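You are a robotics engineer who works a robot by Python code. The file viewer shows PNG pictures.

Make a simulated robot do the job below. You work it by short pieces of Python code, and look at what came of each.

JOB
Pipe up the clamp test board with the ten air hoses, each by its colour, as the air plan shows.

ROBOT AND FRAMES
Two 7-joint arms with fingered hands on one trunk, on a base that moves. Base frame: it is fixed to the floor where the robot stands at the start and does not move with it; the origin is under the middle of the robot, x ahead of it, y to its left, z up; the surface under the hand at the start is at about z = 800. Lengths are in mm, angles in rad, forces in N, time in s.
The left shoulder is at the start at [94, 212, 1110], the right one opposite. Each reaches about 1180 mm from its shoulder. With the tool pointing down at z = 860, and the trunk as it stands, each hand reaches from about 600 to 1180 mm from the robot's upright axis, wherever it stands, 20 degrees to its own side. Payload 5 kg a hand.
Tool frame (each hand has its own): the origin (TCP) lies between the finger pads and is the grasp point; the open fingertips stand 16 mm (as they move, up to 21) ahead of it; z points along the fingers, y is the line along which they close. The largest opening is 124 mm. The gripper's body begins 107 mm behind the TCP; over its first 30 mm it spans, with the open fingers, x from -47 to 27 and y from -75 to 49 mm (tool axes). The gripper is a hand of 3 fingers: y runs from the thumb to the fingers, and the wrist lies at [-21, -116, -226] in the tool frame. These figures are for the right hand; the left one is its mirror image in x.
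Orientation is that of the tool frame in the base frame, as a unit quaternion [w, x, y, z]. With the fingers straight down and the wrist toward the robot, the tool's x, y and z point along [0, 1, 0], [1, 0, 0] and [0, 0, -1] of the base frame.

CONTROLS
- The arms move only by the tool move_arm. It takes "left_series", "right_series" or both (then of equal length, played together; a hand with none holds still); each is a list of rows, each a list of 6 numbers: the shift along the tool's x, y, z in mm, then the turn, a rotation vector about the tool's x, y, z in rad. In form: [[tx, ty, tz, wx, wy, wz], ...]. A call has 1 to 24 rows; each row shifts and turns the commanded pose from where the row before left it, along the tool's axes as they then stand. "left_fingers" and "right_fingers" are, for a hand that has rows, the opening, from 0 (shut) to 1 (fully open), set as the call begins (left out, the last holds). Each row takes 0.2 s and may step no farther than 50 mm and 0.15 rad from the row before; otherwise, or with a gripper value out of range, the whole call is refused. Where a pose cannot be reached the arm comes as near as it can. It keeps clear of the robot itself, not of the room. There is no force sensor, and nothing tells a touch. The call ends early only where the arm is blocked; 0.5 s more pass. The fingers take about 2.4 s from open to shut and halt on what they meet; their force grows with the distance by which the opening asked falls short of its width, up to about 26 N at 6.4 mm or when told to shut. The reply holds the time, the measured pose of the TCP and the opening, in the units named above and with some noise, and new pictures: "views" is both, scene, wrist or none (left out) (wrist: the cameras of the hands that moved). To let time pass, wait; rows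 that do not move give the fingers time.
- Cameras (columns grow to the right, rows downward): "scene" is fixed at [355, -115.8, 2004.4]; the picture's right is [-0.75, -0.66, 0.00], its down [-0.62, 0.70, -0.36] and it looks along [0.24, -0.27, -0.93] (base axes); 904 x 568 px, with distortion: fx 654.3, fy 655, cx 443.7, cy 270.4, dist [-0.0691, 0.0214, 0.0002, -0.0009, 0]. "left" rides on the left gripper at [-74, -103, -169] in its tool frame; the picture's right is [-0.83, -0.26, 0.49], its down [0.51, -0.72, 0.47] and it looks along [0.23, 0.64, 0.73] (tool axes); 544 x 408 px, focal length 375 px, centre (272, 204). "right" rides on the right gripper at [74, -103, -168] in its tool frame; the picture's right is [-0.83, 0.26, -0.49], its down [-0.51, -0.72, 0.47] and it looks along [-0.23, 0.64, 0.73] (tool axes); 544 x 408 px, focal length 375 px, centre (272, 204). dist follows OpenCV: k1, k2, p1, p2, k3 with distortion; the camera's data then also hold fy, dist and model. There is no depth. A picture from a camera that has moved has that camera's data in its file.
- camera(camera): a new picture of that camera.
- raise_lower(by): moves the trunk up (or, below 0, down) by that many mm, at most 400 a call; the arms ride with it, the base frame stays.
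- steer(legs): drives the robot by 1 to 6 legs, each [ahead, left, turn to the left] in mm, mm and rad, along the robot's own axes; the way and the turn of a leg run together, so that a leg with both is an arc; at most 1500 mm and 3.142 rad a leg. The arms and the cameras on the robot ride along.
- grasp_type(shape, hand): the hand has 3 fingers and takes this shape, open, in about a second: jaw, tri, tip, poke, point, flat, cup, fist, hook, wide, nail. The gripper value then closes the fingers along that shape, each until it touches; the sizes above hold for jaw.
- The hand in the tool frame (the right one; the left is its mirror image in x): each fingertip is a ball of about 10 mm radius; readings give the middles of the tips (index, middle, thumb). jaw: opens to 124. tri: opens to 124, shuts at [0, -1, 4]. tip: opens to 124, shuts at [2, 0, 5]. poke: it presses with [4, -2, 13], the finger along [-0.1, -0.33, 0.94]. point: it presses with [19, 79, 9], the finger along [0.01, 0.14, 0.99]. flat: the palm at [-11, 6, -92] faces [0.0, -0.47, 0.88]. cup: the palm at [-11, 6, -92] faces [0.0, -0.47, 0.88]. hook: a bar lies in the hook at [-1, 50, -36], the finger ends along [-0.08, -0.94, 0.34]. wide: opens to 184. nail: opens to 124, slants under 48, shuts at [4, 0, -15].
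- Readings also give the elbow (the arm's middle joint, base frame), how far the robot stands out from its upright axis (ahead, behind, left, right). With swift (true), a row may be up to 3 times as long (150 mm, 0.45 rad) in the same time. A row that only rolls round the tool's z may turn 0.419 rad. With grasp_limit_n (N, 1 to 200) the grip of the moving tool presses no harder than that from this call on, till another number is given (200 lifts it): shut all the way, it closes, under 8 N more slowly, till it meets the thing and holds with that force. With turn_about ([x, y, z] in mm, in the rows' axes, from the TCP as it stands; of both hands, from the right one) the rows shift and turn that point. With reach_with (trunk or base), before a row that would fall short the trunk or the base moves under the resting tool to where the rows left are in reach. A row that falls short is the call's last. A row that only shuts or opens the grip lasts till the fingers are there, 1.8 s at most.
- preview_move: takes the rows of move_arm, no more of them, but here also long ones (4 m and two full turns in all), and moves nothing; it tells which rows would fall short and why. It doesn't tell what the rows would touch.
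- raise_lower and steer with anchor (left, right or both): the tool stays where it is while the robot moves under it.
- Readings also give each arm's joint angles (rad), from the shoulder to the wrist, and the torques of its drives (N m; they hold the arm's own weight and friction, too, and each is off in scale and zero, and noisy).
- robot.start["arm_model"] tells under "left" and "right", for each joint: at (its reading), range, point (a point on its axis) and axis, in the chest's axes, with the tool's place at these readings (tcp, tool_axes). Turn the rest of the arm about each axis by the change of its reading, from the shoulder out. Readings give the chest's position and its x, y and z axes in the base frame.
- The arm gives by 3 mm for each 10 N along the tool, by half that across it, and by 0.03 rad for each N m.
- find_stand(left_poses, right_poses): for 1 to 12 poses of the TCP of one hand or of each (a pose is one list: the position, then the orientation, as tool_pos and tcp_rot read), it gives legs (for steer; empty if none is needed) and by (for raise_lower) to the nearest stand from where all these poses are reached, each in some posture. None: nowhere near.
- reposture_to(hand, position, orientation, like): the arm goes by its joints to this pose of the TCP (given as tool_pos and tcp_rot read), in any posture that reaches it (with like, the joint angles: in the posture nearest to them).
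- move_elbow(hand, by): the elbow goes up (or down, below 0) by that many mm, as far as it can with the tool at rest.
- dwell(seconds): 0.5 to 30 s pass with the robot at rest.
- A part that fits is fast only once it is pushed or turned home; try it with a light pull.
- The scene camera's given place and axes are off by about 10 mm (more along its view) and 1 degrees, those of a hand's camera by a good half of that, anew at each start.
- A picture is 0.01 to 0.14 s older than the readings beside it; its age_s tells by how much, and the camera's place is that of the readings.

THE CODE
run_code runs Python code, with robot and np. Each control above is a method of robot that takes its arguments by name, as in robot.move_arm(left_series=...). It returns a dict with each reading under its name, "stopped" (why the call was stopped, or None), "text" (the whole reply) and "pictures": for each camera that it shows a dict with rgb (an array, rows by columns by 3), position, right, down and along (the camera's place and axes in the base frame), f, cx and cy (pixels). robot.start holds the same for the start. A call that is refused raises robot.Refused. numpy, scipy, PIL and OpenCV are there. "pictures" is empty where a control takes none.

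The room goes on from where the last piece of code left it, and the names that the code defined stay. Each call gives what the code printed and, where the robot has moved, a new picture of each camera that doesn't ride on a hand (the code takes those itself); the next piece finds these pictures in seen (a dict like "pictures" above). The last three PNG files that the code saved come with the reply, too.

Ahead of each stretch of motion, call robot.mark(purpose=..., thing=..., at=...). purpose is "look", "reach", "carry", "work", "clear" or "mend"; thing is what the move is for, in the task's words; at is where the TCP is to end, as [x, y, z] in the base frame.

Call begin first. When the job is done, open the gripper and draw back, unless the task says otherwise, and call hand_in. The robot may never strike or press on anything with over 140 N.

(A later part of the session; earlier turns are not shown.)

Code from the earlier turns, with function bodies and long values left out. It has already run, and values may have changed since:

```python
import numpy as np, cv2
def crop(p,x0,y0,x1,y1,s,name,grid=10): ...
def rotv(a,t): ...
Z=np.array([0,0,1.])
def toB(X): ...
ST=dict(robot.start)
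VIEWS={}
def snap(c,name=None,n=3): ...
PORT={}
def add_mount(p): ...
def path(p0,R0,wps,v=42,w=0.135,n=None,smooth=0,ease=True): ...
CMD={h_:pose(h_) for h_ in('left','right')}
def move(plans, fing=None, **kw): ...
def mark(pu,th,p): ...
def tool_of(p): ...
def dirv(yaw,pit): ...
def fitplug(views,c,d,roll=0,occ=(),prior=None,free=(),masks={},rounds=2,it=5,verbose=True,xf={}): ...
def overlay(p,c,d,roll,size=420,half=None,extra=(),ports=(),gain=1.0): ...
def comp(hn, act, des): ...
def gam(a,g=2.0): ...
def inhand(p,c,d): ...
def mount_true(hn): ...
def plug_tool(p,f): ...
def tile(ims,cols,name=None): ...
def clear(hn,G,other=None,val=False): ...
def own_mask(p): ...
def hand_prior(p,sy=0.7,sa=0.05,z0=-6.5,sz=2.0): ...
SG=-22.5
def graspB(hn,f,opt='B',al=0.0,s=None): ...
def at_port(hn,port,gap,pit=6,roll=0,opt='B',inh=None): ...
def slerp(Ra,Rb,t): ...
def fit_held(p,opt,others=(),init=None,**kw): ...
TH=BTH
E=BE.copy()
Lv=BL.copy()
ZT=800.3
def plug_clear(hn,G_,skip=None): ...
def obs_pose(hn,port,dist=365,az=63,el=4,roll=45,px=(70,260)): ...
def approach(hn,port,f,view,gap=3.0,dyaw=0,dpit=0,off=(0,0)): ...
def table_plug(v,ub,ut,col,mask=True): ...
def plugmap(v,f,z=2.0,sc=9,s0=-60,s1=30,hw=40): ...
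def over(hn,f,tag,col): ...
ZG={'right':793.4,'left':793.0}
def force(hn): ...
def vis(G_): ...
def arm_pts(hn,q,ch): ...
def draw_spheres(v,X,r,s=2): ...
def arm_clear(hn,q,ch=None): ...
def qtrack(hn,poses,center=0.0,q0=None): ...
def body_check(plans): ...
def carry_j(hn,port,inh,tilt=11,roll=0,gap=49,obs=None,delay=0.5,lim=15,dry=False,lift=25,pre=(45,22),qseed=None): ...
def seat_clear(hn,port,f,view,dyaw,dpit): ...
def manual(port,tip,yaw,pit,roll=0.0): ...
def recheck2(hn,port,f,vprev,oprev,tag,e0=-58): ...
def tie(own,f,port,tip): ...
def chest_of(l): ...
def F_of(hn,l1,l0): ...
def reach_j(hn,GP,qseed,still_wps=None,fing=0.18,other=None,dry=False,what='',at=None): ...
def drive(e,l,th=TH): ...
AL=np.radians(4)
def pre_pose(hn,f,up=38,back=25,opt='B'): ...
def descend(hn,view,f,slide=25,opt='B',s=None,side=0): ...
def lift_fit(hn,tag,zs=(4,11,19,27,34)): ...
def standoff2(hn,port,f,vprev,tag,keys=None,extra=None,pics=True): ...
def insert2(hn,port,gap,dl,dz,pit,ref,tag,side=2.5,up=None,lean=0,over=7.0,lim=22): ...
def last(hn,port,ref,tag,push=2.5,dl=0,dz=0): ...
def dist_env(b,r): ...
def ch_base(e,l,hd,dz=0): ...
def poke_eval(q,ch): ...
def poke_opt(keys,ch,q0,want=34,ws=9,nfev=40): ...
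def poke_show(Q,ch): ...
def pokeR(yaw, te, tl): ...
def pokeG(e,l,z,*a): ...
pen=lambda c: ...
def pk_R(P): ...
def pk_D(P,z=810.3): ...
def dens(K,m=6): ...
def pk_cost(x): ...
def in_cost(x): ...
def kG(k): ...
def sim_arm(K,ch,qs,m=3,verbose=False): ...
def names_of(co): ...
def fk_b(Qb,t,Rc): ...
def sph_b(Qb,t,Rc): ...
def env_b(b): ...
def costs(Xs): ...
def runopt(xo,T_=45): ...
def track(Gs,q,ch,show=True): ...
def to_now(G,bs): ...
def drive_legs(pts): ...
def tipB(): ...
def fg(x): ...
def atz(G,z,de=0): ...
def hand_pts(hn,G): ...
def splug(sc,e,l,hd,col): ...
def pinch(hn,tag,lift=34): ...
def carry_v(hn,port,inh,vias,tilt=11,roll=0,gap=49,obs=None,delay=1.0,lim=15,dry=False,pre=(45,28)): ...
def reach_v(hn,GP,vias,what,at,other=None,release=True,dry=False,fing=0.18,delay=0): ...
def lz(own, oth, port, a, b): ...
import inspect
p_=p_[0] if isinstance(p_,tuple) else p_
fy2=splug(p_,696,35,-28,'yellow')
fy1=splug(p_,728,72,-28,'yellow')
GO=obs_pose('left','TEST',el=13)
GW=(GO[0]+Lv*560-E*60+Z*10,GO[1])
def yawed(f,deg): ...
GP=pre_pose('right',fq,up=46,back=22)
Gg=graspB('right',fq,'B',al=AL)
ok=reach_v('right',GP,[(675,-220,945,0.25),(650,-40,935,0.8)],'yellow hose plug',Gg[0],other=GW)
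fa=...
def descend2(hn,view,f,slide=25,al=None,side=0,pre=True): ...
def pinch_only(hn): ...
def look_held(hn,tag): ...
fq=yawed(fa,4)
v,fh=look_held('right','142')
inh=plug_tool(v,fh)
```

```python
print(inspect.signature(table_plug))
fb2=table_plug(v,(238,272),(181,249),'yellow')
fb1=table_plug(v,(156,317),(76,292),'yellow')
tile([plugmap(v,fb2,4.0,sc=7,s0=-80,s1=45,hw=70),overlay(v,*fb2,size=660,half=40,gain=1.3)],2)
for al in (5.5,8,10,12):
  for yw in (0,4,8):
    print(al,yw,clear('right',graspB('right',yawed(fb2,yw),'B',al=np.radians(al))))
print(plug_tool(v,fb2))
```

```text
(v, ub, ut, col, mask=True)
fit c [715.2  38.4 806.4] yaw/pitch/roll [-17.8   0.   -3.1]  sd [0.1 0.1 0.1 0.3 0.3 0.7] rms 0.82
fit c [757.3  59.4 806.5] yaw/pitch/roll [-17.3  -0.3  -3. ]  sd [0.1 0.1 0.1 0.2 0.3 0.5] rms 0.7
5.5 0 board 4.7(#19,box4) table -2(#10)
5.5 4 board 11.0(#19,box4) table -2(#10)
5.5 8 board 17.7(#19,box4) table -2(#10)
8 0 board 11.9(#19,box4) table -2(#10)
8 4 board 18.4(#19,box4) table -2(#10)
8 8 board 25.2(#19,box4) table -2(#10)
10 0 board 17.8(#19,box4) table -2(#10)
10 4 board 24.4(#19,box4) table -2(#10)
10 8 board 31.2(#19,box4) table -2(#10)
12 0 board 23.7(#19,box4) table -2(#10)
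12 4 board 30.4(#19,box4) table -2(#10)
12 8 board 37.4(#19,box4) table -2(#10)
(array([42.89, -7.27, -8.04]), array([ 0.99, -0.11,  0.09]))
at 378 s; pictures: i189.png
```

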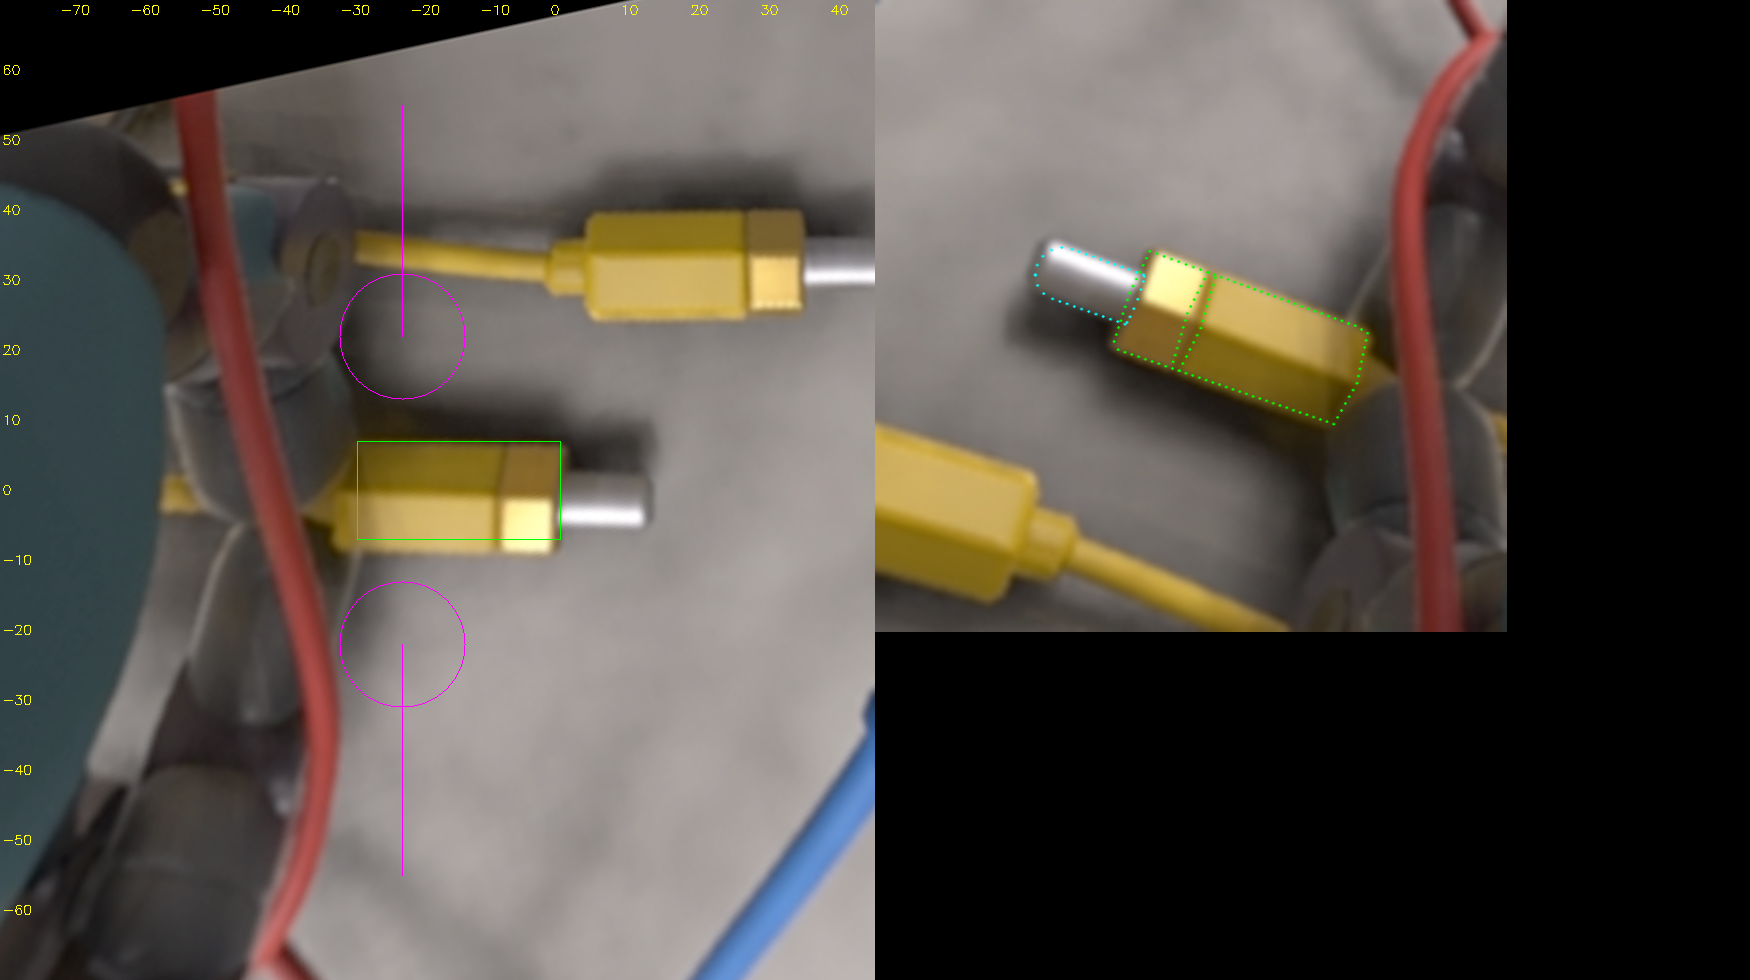

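```python
hn='right';fq=yawed(fb2,2);al=np.radians(7)
G_=graspB(hn,fq,'B',al=al);dz=G_[0][2]-graspB(hn,fq,'B')[0][2];g=comp(hn,tool_of(v),G_);g=(np.r_[g[0][:2],ZG[hn]+dz],g[1]);print(clear(hn,g),dz)
p,R=CMD[hn];mark('mend','yellow hose plug',g[0])
rows=[(p+Z*4,R),(p+Z*7,R),(p+Z*7.5,R),(p*.6+g[0]*.4+Z*7.5,slerp(R,g[1],.5)),(p*.1+g[0]*.9+Z*7,g[1]),(g[0]+Z*3.5,g[1]),g]
move({hn:rows},{hn:0.18});print('down z',ST[hn+'_tool_pos'][2]-dz)
v=snap(hn,'R143',n=5);add_mount(v)
fb3=fitplug([v],*fb2,prior=lambda c,d,ro:[(c[2]-ZT-6.1)/0.2,d[2]/0.01],masks={hn:own_mask(v)},rounds=3);print(plug_tool(v,fb3))
tile([gam(crop(v,0,0,544,408,2,None,20),1.2),overlay(v,*fb3,size=660,half=40,gain=1.3)],2)
```

```text
board 11.9(#19,box4) table -2(#10) -0.36970656955350023
right t 379.7 B [690.8  44.5 793.9] open 23.3 tips [4.8, 20.6, -14.6] [4.1, -22.0, -17.3] q [2.002, 0.079, -2.098, 1.3, -1.599, 1.695, -0.028] elb [ 501. -176. 1227.]
   err [-1.5 -1.7  0.9] [0. 1. 0.]
down z 794.2697065695535
fit c [714.2  38.4 806.5] yaw/pitch/roll [-17.8  -1.1  11.5]  sd [0.1 0.1 0.2 0.3 0.5 1.1] rms 1.34
(array([25.28,  0.34, -9.17]), array([0.99, 0.03, 0.14]))
at 380 s; pictures: scene, i190.png
```

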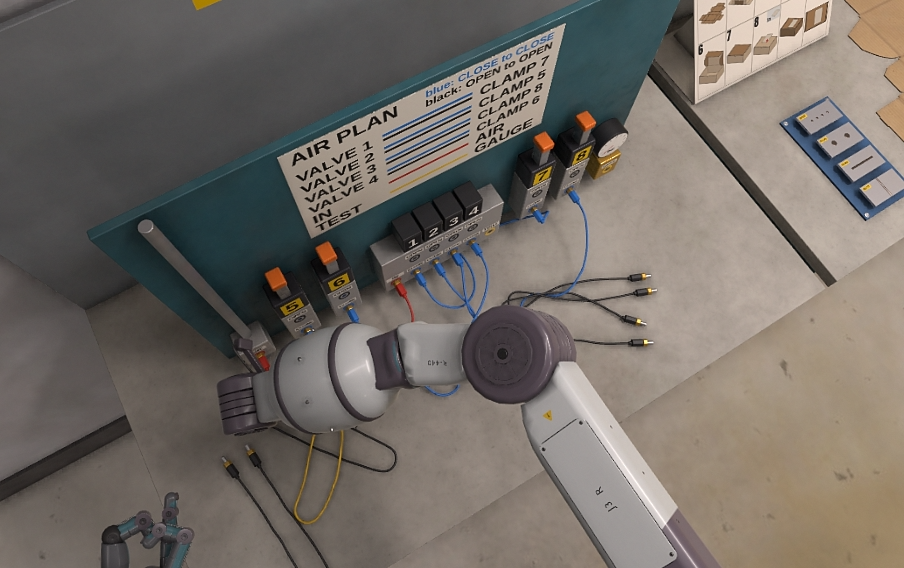

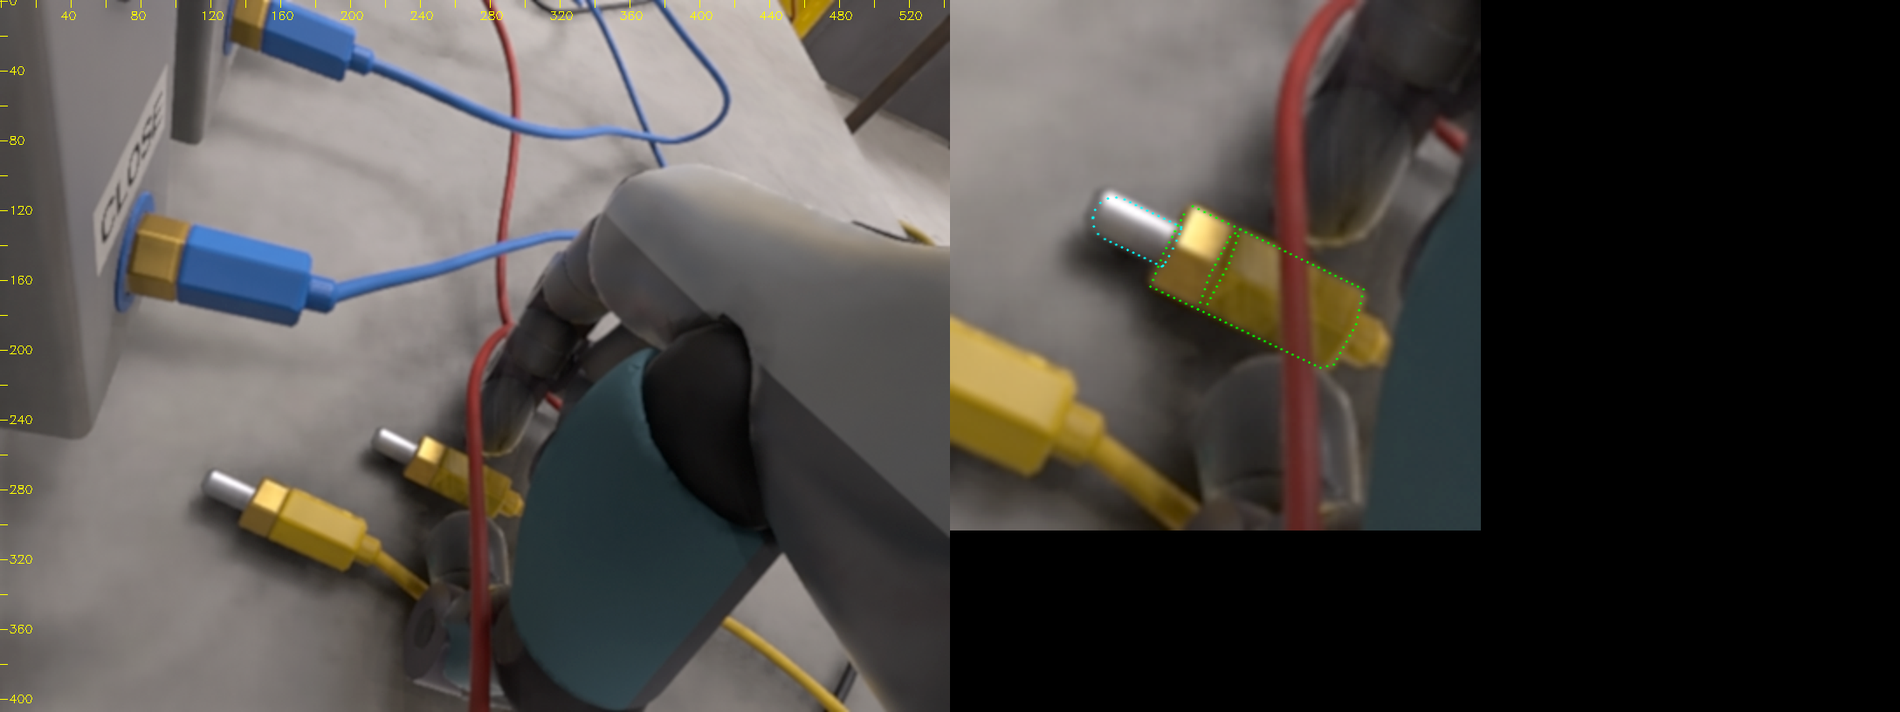

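```python
good=pinch_only('right')
if good:
    p,R=CMD['right'];dh=dirv(TH+np.radians(-24),0)
    mark('carry','yellow hose plug to TEST',PORT['TEST']-E*20)
    move({'right':[(p+Z*1.2-dh*4,R),(p+Z*1.8-dh*18,R),(p+Z*1.8-dh*38,R),(p+Z*2-dh*58,R),(p+Z*6-dh*73,R),(p+Z*18-dh*81,R),(p+Z*34-dh*85,R)]})
v,fh=look_held('right','144');inh=plug_tool(v,fh);print(np.round(inh[0],1),np.round(inh[1],3))
```

```text
right t 381.5 B [690.6  44.3 793.6] open 8.7 tips [5.9, 13.2, -16.1] [3.9, -17.3, -17.0] q [2.002, 0.08, -2.098, 1.302, -1.599, 1.695, -0.026] elb [ 501. -176. 1227.]
   err [-1.7 -1.9  0.6] [0. 1. 0.]
  tips apart 30.5
right t 383.5 B [612.8  79.3 827. ] open 4.4 tips [6.6, 12.2, -14.1] [3.3, -15.3, -17.2] q [2.042, 0.082, -2.061, 1.511, -1.541, 1.742, 0.162] elb [ 502. -179. 1251.]
   err [-1.8 -1.5 -0. ] [0. 1. 0.]
fit c [637.   72.3 830.9] yaw/pitch/roll [-22.9 -16.4  57.2]  sd [0.5 0.3 0.8 1.  1.4 1.5] rms 0.77
  tool: c [24.7  0.7 -0.5] d [0.91 0.12 0.4 ] | index [-13.8   5.7 -20.5] thumb [ 13.1   6.4 -28. ]
[24.7  0.7 -0.5] [0.91 0.12 0.4 ]
at 384 s; pictures: scene, i191.png
```

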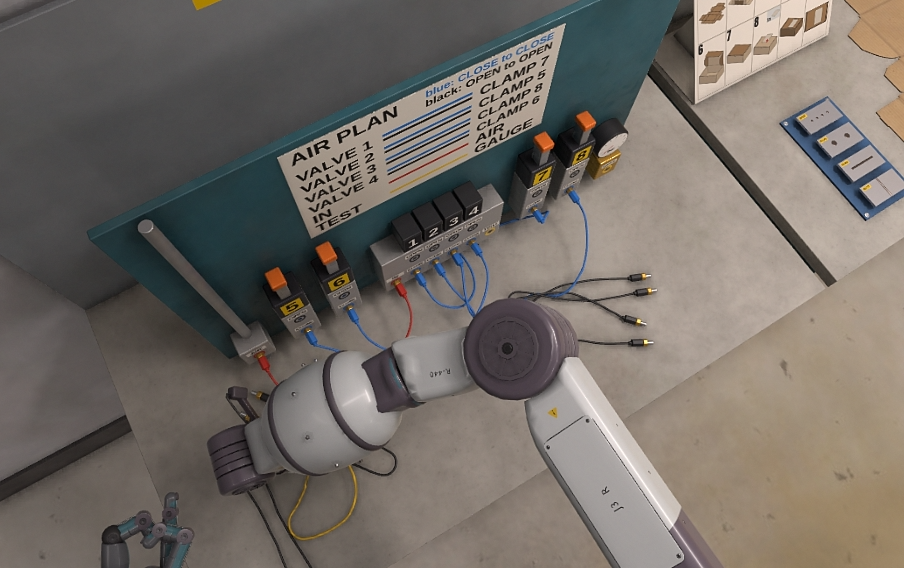

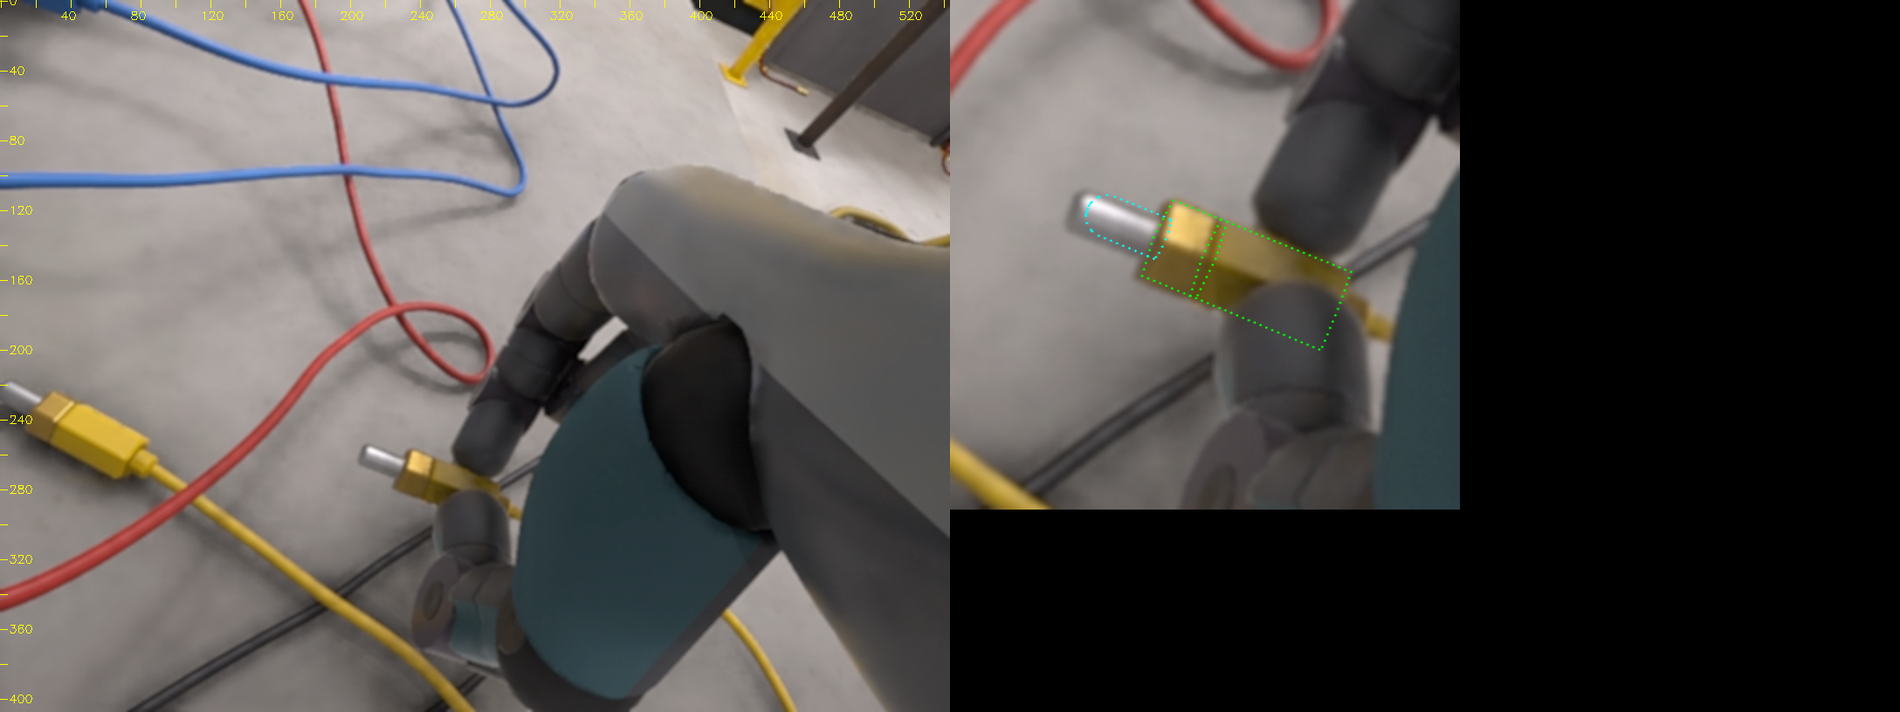

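```python
tile([gam(crop(v,195,235,305,315,12,None,5),1.4)],1)
```

```text
at 384 s; pictures: i192.png
```

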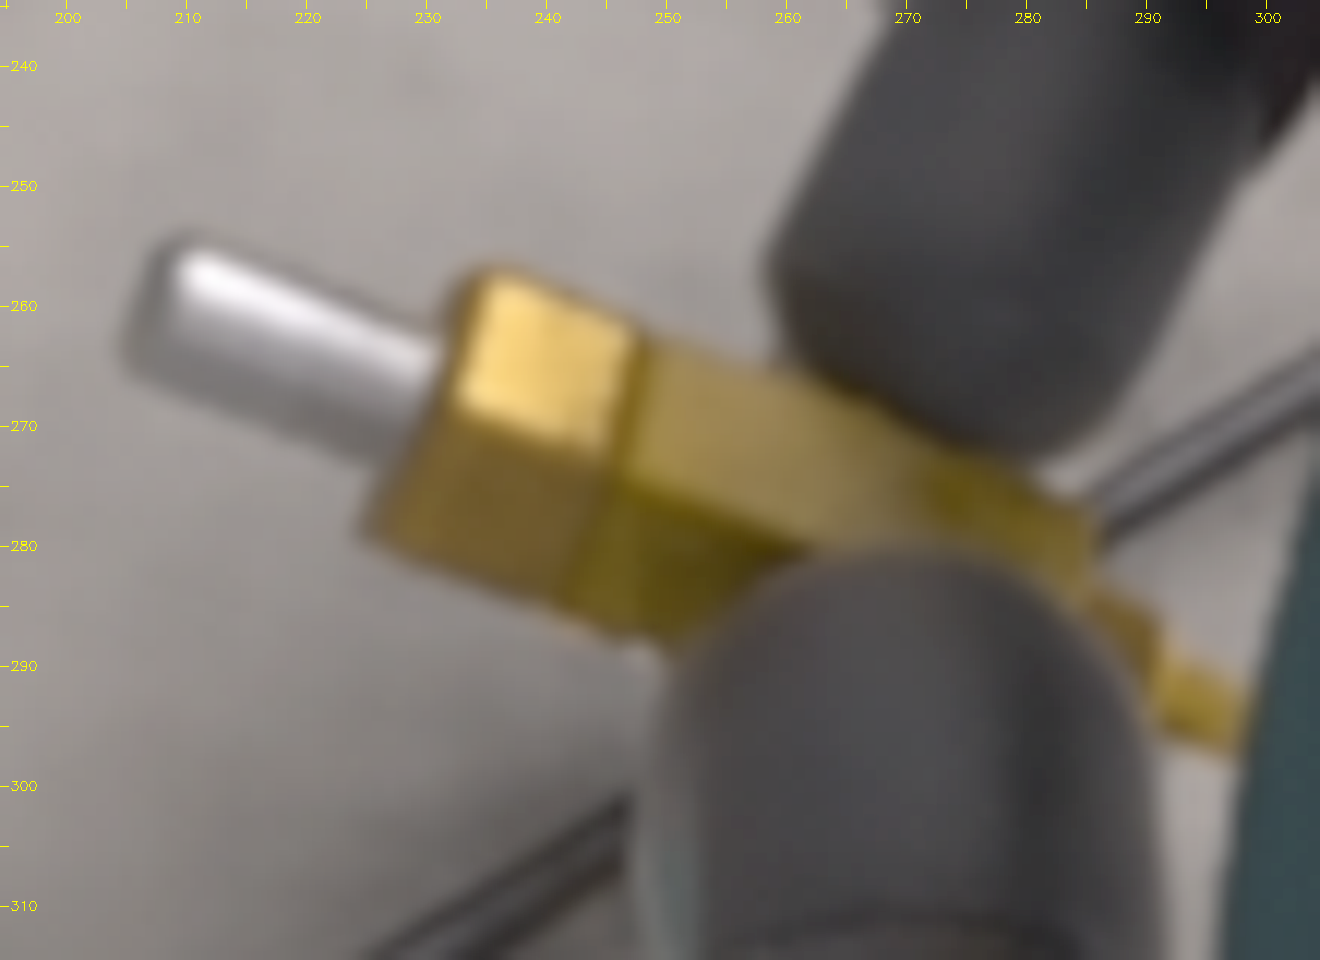

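```python
def fit_held2(p,init=((26,-1.5,-6),(0.985,-0.03,0.17)),r0=0.0):
    tp,tR=tool_of(p);base=hand_prior(p,sy=1.0,sa=0.15,z0=-10,sz=1.5);d=np.array(init[1]);d=d/np.linalg.norm(d)
    f=fitplug([p],tp+tR@np.array(init[0],float),tR@d,r0,prior=lambda c,d,ro:list(base(c,d,ro))+[(ro-r0)/0.05],masks={p['cam']:own_mask(p)},rounds=3);inhand(p,*f[:2]);return f
fh=fit_held2(v);inh=plug_tool(v,fh)
tile([overlay(v,*fh,size=660,half=40,gain=1.3)],1)
for roll in (-10,-14,-17,-20):
  for tilt in (11,13):
    pit=tilt-np.degrees(np.arcsin(inh[1][2]));GS=at_port('right','TEST',0,pit,roll,'B',inh);print(roll,tilt,round(pit,1),clear('right',GS),plug_clear('right',GS),toB(GS[0]+GS[1]@mount_true('right')[0])[0].round(1))
```

```text
fit c [640.2  76.  837.2] yaw/pitch/roll [-11.5   0.4   5.1]  sd [0.4 0.3 0.7 0.7 1.1 1.1] rms 0.71
  tool: c [27.5 -3.7 -6.4] d [ 0.99 -0.08  0.12] | index [-14.1   5.2 -22.8] thumb [ 13.6   7.9 -24.3]
-10 11 4.4 board 7.1(#19,box0) table 66(#0) (np.float64(4.0), '4C', 11) 806.7
-10 13 6.4 board 11.6(#12,box1) table 66(#0) (np.float64(3.1), '4C', 11) 800.1
-14 11 4.4 board 7.5(#19,box0) table 65(#0) (np.float64(6.7), '4C', 11) 806.4
-14 13 6.4 board 12.0(#12,box1) table 64(#0) (np.float64(5.9), '4C', 11) 799.7
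-17 11 4.4 board 7.7(#19,box0) table 64(#0) (np.float64(8.7), '4C', 11) 806.2
-17 13 6.4 board 12.2(#12,box1) table 63(#0) (np.float64(7.9), '4C', 11) 799.4
-20 11 4.4 board 7.8(#19,box0) table 63(#1) (np.float64(10.8), '4C', 11) 806.1
-20 13 6.4 board 12.4(#12,box1) table 62(#1) (np.float64(9.9), '4C', 11) 799.2
at 384 s; pictures: i193.png
```

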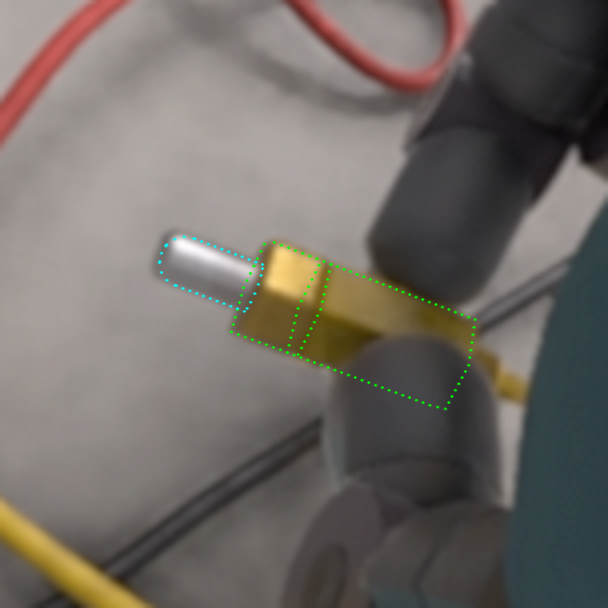

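```python
GO=obs_pose('left','TEST',el=13)
r=carry_v('right','TEST',inh,[(585,20,900,0.2),(580,-150,975,0.6),(620,-300,965,0.95)],tilt=11,roll=-17,obs=GO,delay=4,dry=True)
```

```text
plug pitch 4.4 | seated board 7.7(#19,box0) table 64(#0) (np.float64(8.7), '4C', 11) cam e 806.2
right: n 16 board 57@15 table 54@0 | left: n 21 board 107@20 table 140@20 | hands 45@20 | every row is in reach
right arm: board 101@19 table 220 | left arm: board 150@20 table 187 | arms apart 45@20
[183.2, 172.8, 158.4, 138.4, 113.1, 84.5, 59.5, 37.1]
   0 [ 2.08  0.13 -2.05  1.6  -1.54  1.74  0.18] err 0.0 mg 0.27 elb [ 499. -202. 1271.] wr [ 588.  184. 1071.]
   15 [ 2.2   0.92 -2.16  1.69 -1.86  1.29 -0.58] err 0.0 mg 0.41 elb [ 334. -530. 1295.] wr [ 657. -294. 1106.]
at 384 s; pictures: scene
```

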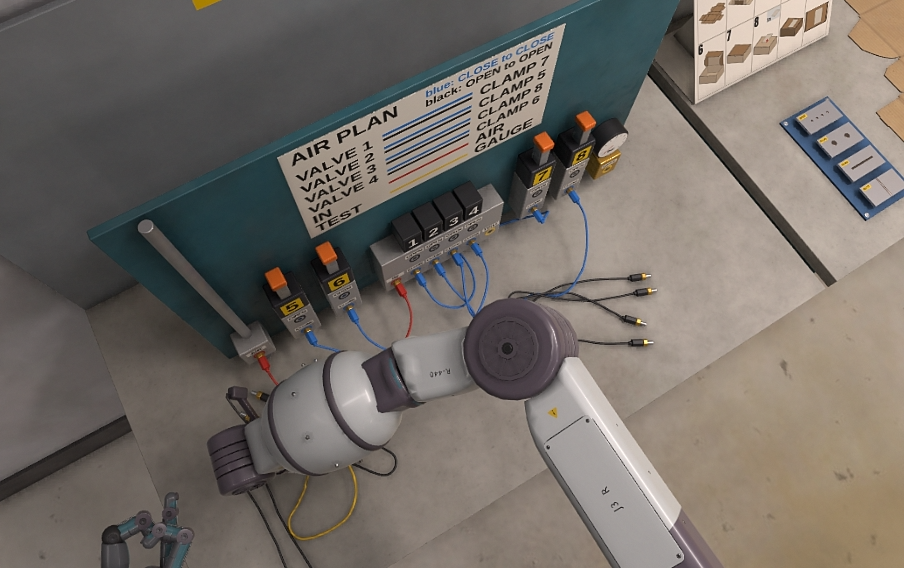

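```python
r=carry_v('right','TEST',inh,[(585,20,900,0.2),(580,-150,975,0.6),(620,-300,965,0.95)],tilt=11,roll=-17,obs=GO,delay=4)
own,oth,f2=standoff2('right','TEST',fh,v,'145')
```

```text
plug pitch 4.4 | seated board 7.7(#19,box0) table 64(#0) (np.float64(8.7), '4C', 11) cam e 806.2
right: n 16 board 57@15 table 54@0 | left: n 21 board 107@20 table 140@20 | hands 45@20 | every row is in reach
right arm: board 101@19 table 220 | left arm: board 150@20 table 187 | arms apart 45@20
[183.2, 172.8, 158.4, 138.4, 113.1, 84.5, 59.5, 37.1]
   0 [ 2.08  0.13 -2.05  1.6  -1.54  1.74  0.18] err 0.0 mg 0.27 elb [ 499. -202. 1271.] wr [ 588.  184. 1071.]
   15 [ 2.2   0.92 -2.16  1.69 -1.86  1.29 -0.58] err 0.0 mg 0.41 elb [ 334. -530. 1295.] wr [ 657. -294. 1106.]
right t 388.3 B [ 712.2 -342.6  863.1] open 3.8 tips [5.9, 10.7, -14.0] [2.8, -15.3, -16.8] q [2.197, 0.918, -2.15, 1.691, -1.869, 1.304, -0.574] elb [ 334. -536. 1294.]
   err [-1.9  0.2  0.3] [-4.  0. -3.]
left t 388.3 B [ 665.1 -233.9 1002.5] open 0.0 tips [-4.7, 1.5, 3.8] [-8.2, -3.9, -49.7] q [1.749, 0.424, -1.667, 1.745, -0.473, 0.065, -0.052] elb [ 456.  416. 1133.]
   err [-0.2 -1.9  2.1] [ 3. -1.  4.]
R145 TEST [-3.  1.] 0.28; 4O [-4.4  2.1] 0.47
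R145 ['TEST', '4O'] dv [-0.6 -0.8  0.   0.   2.2 -1.1] res 0.09
L145 TEST [-2.4  0.7] 0.32; 4O [-0.3 -1.3] 0.57
L145 ['TEST', '4O'] dv [-0.6  2.   0.6  2.5 -1.4  0.8] res 0.96
fit c [ 736.6 -346.   871.9] yaw/pitch/roll [-2.   2.6 12.1]  sd [0.1 0.1 0.2 0.4 0.6 0.9] rms 0.69
  tip rel. port [-39.8  -2.4  -2.9] r0 13.0
  tool: c [26.4 -1.2 -4.5] d [ 0.99 -0.04  0.13] | index [-12.5   3.2 -22. ] thumb [ 11.8  13.1 -24.4]
at 388 s; pictures: scene, i194.png, i195.png, i196.png
```

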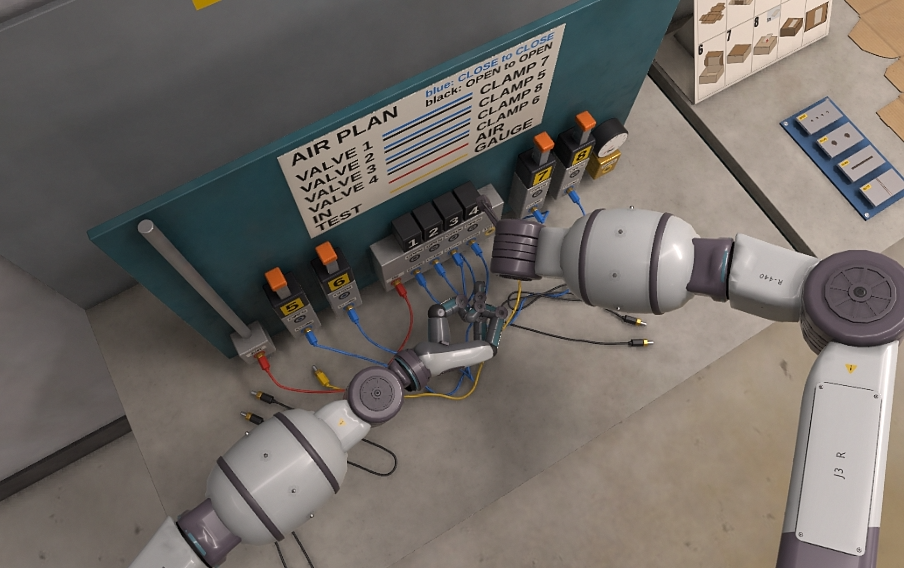

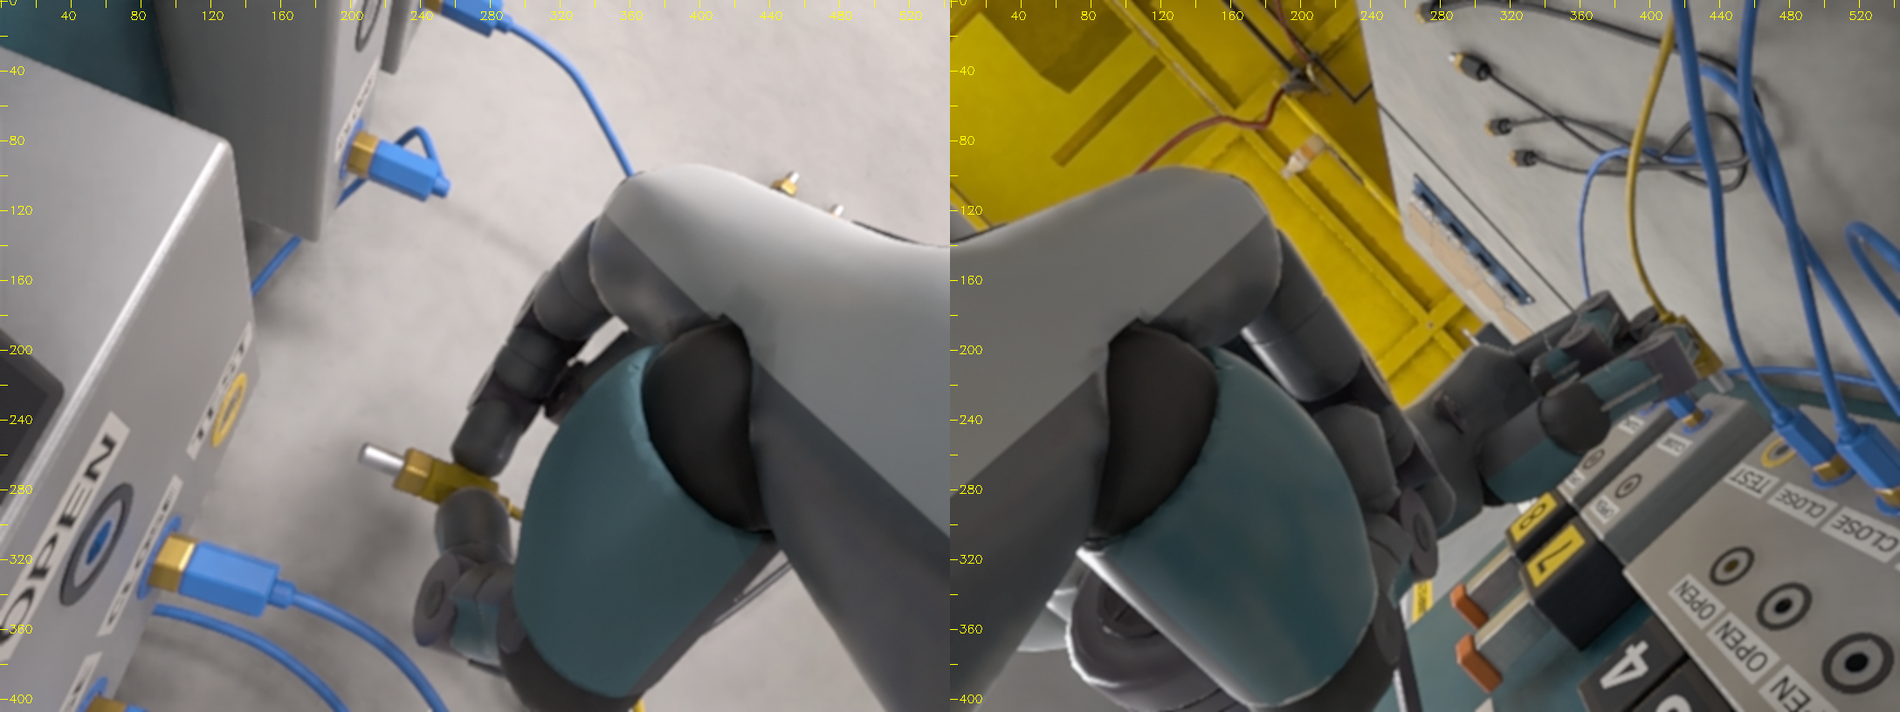

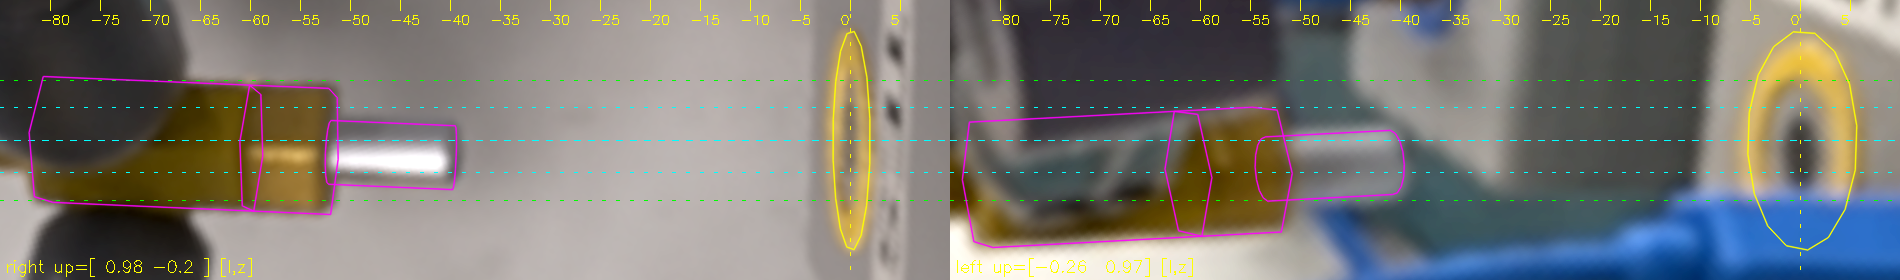

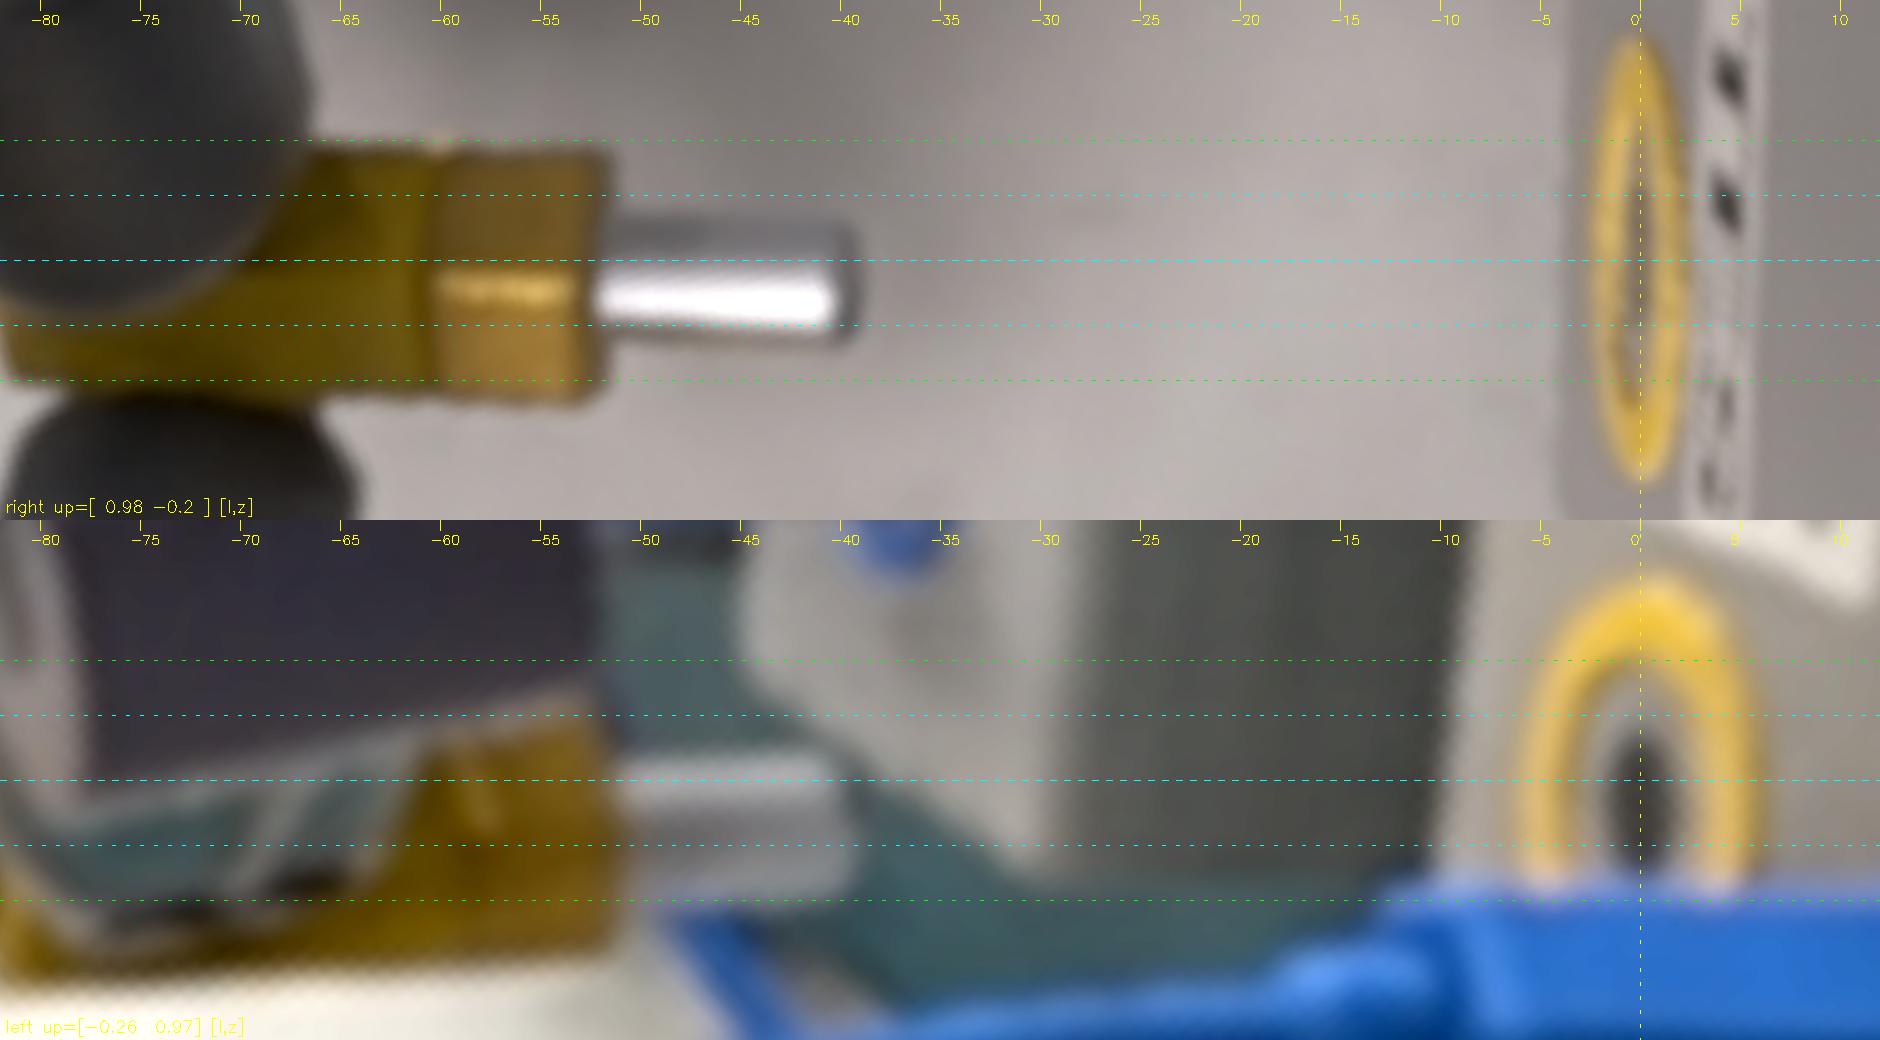

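```python
l_,z_=lz(own,oth,'TEST',-1.25,-1.3)
f2=manual('TEST',(-39.3,l_,z_),-1.6,2.6,f2[2])
seat_clear('right','TEST',f2,own,0,0)
approach('right','TEST',f2,own,gap=5.5,dyaw=0,dpit=0,off=(0,-0.3))
own2,oth2,fb=recheck2('right','TEST',f2,own,oth,'146');oth2['mate']=own2
```

```text
l,z [-1.65 -1.79]
seated: board 7.3(#19,box0) table 65(#0) (np.float64(9.2), '4C', 11) cam e 806.5
right t 389.5 B [ 747.7 -340.4  866.9] open 3.8 tips [5.9, 10.7, -14.0] [2.8, -15.3, -16.8] q [2.19, 0.859, -2.143, 1.588, -1.826, 1.288, -0.627] elb [ 355. -516. 1296.]
   err [-0.2  0.8  2.6] [-4.  0. -3.]
  by readings [-3.5 -1.1  2. ]
  watcher shift [0.18 0.7 ] 1490 hand de,dz [-1.8  -1.87] corr 0.13
  ring edge-on e,y,contrast [-3.2   1.4   0.01]
at 389 s; pictures: scene, i197.png
```

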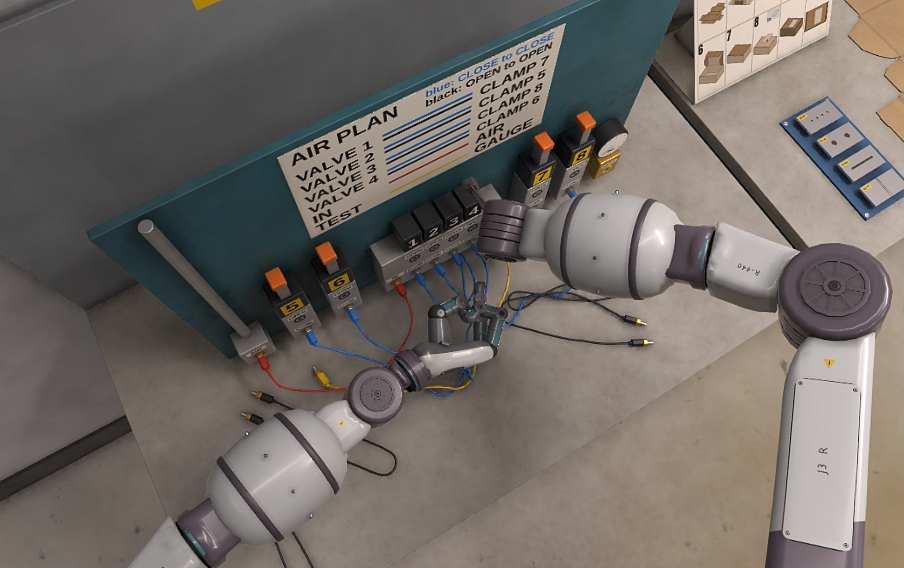

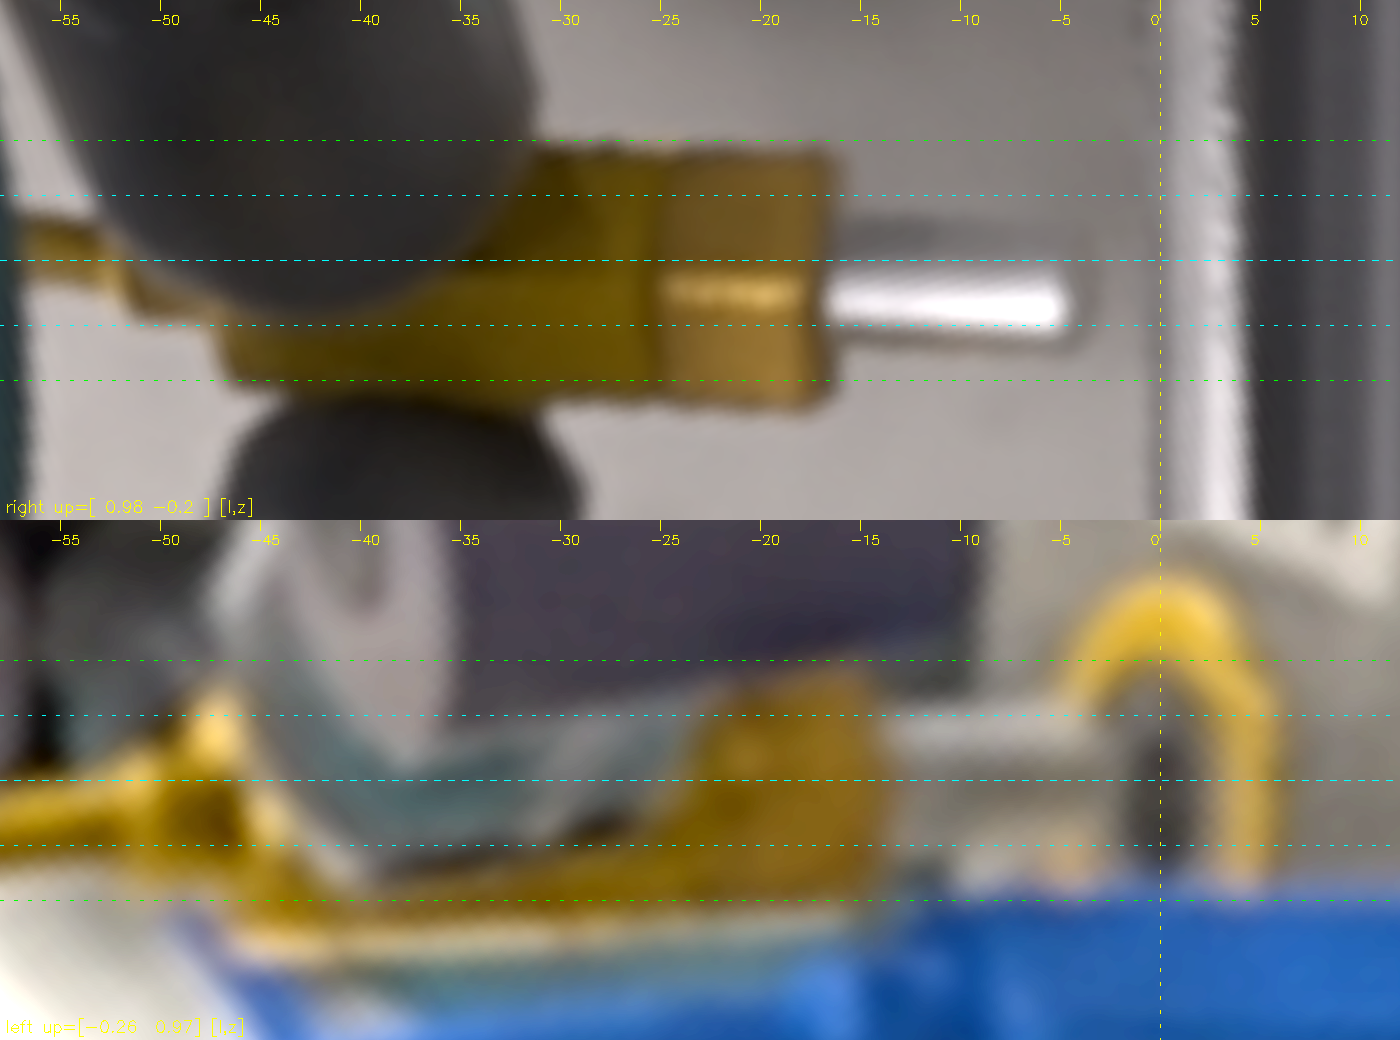

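```python
insert2('right','TEST',3.5,1.1,-1.4,2.6,oth2,'147',side=1.5,over=9.0)
```

```text
right t 390.5 B [ 755.9 -341.3  862.7] open 3.8 tips [5.9, 10.7, -14.0] [1.9, -15.0, -15.9] q [2.18, 0.845, -2.138, 1.559, -1.82, 1.283, -0.639] elb [ 361. -505. 1292.]
   err [-1.  -1.8 -0.5] [-4.  0. -3.]
hand pushes with [1.5 0.1 2.9] res [ 0.1 -0.7 -0.4  0.5 -0.   0.3  0.7] | full [ 1.5 -1.3  3.3] [0.42 0.03 0.14]
right t 392.2 B [ 767.4 -341.5  865.9] open 4.0 tips [5.9, 10.7, -14.0] [-0.2, -14.0, -17.3] q [2.168, 0.826, -2.124, 1.513, -1.806, 1.274, -0.667] elb [ 367. -501. 1289.]
   err [-6.7 -3.   1.9] [ 3. -3. -3.]
hand pushes with [17.   1.9  2.7] res [-0.3 -0.9 -0.1  1.2 -0.4  0.5  1.1] | full [18.8 -0.6  3. ] [0.79 0.48 0.15]
  camera e 810.0
at 392 s; pictures: scene, i198.png
```

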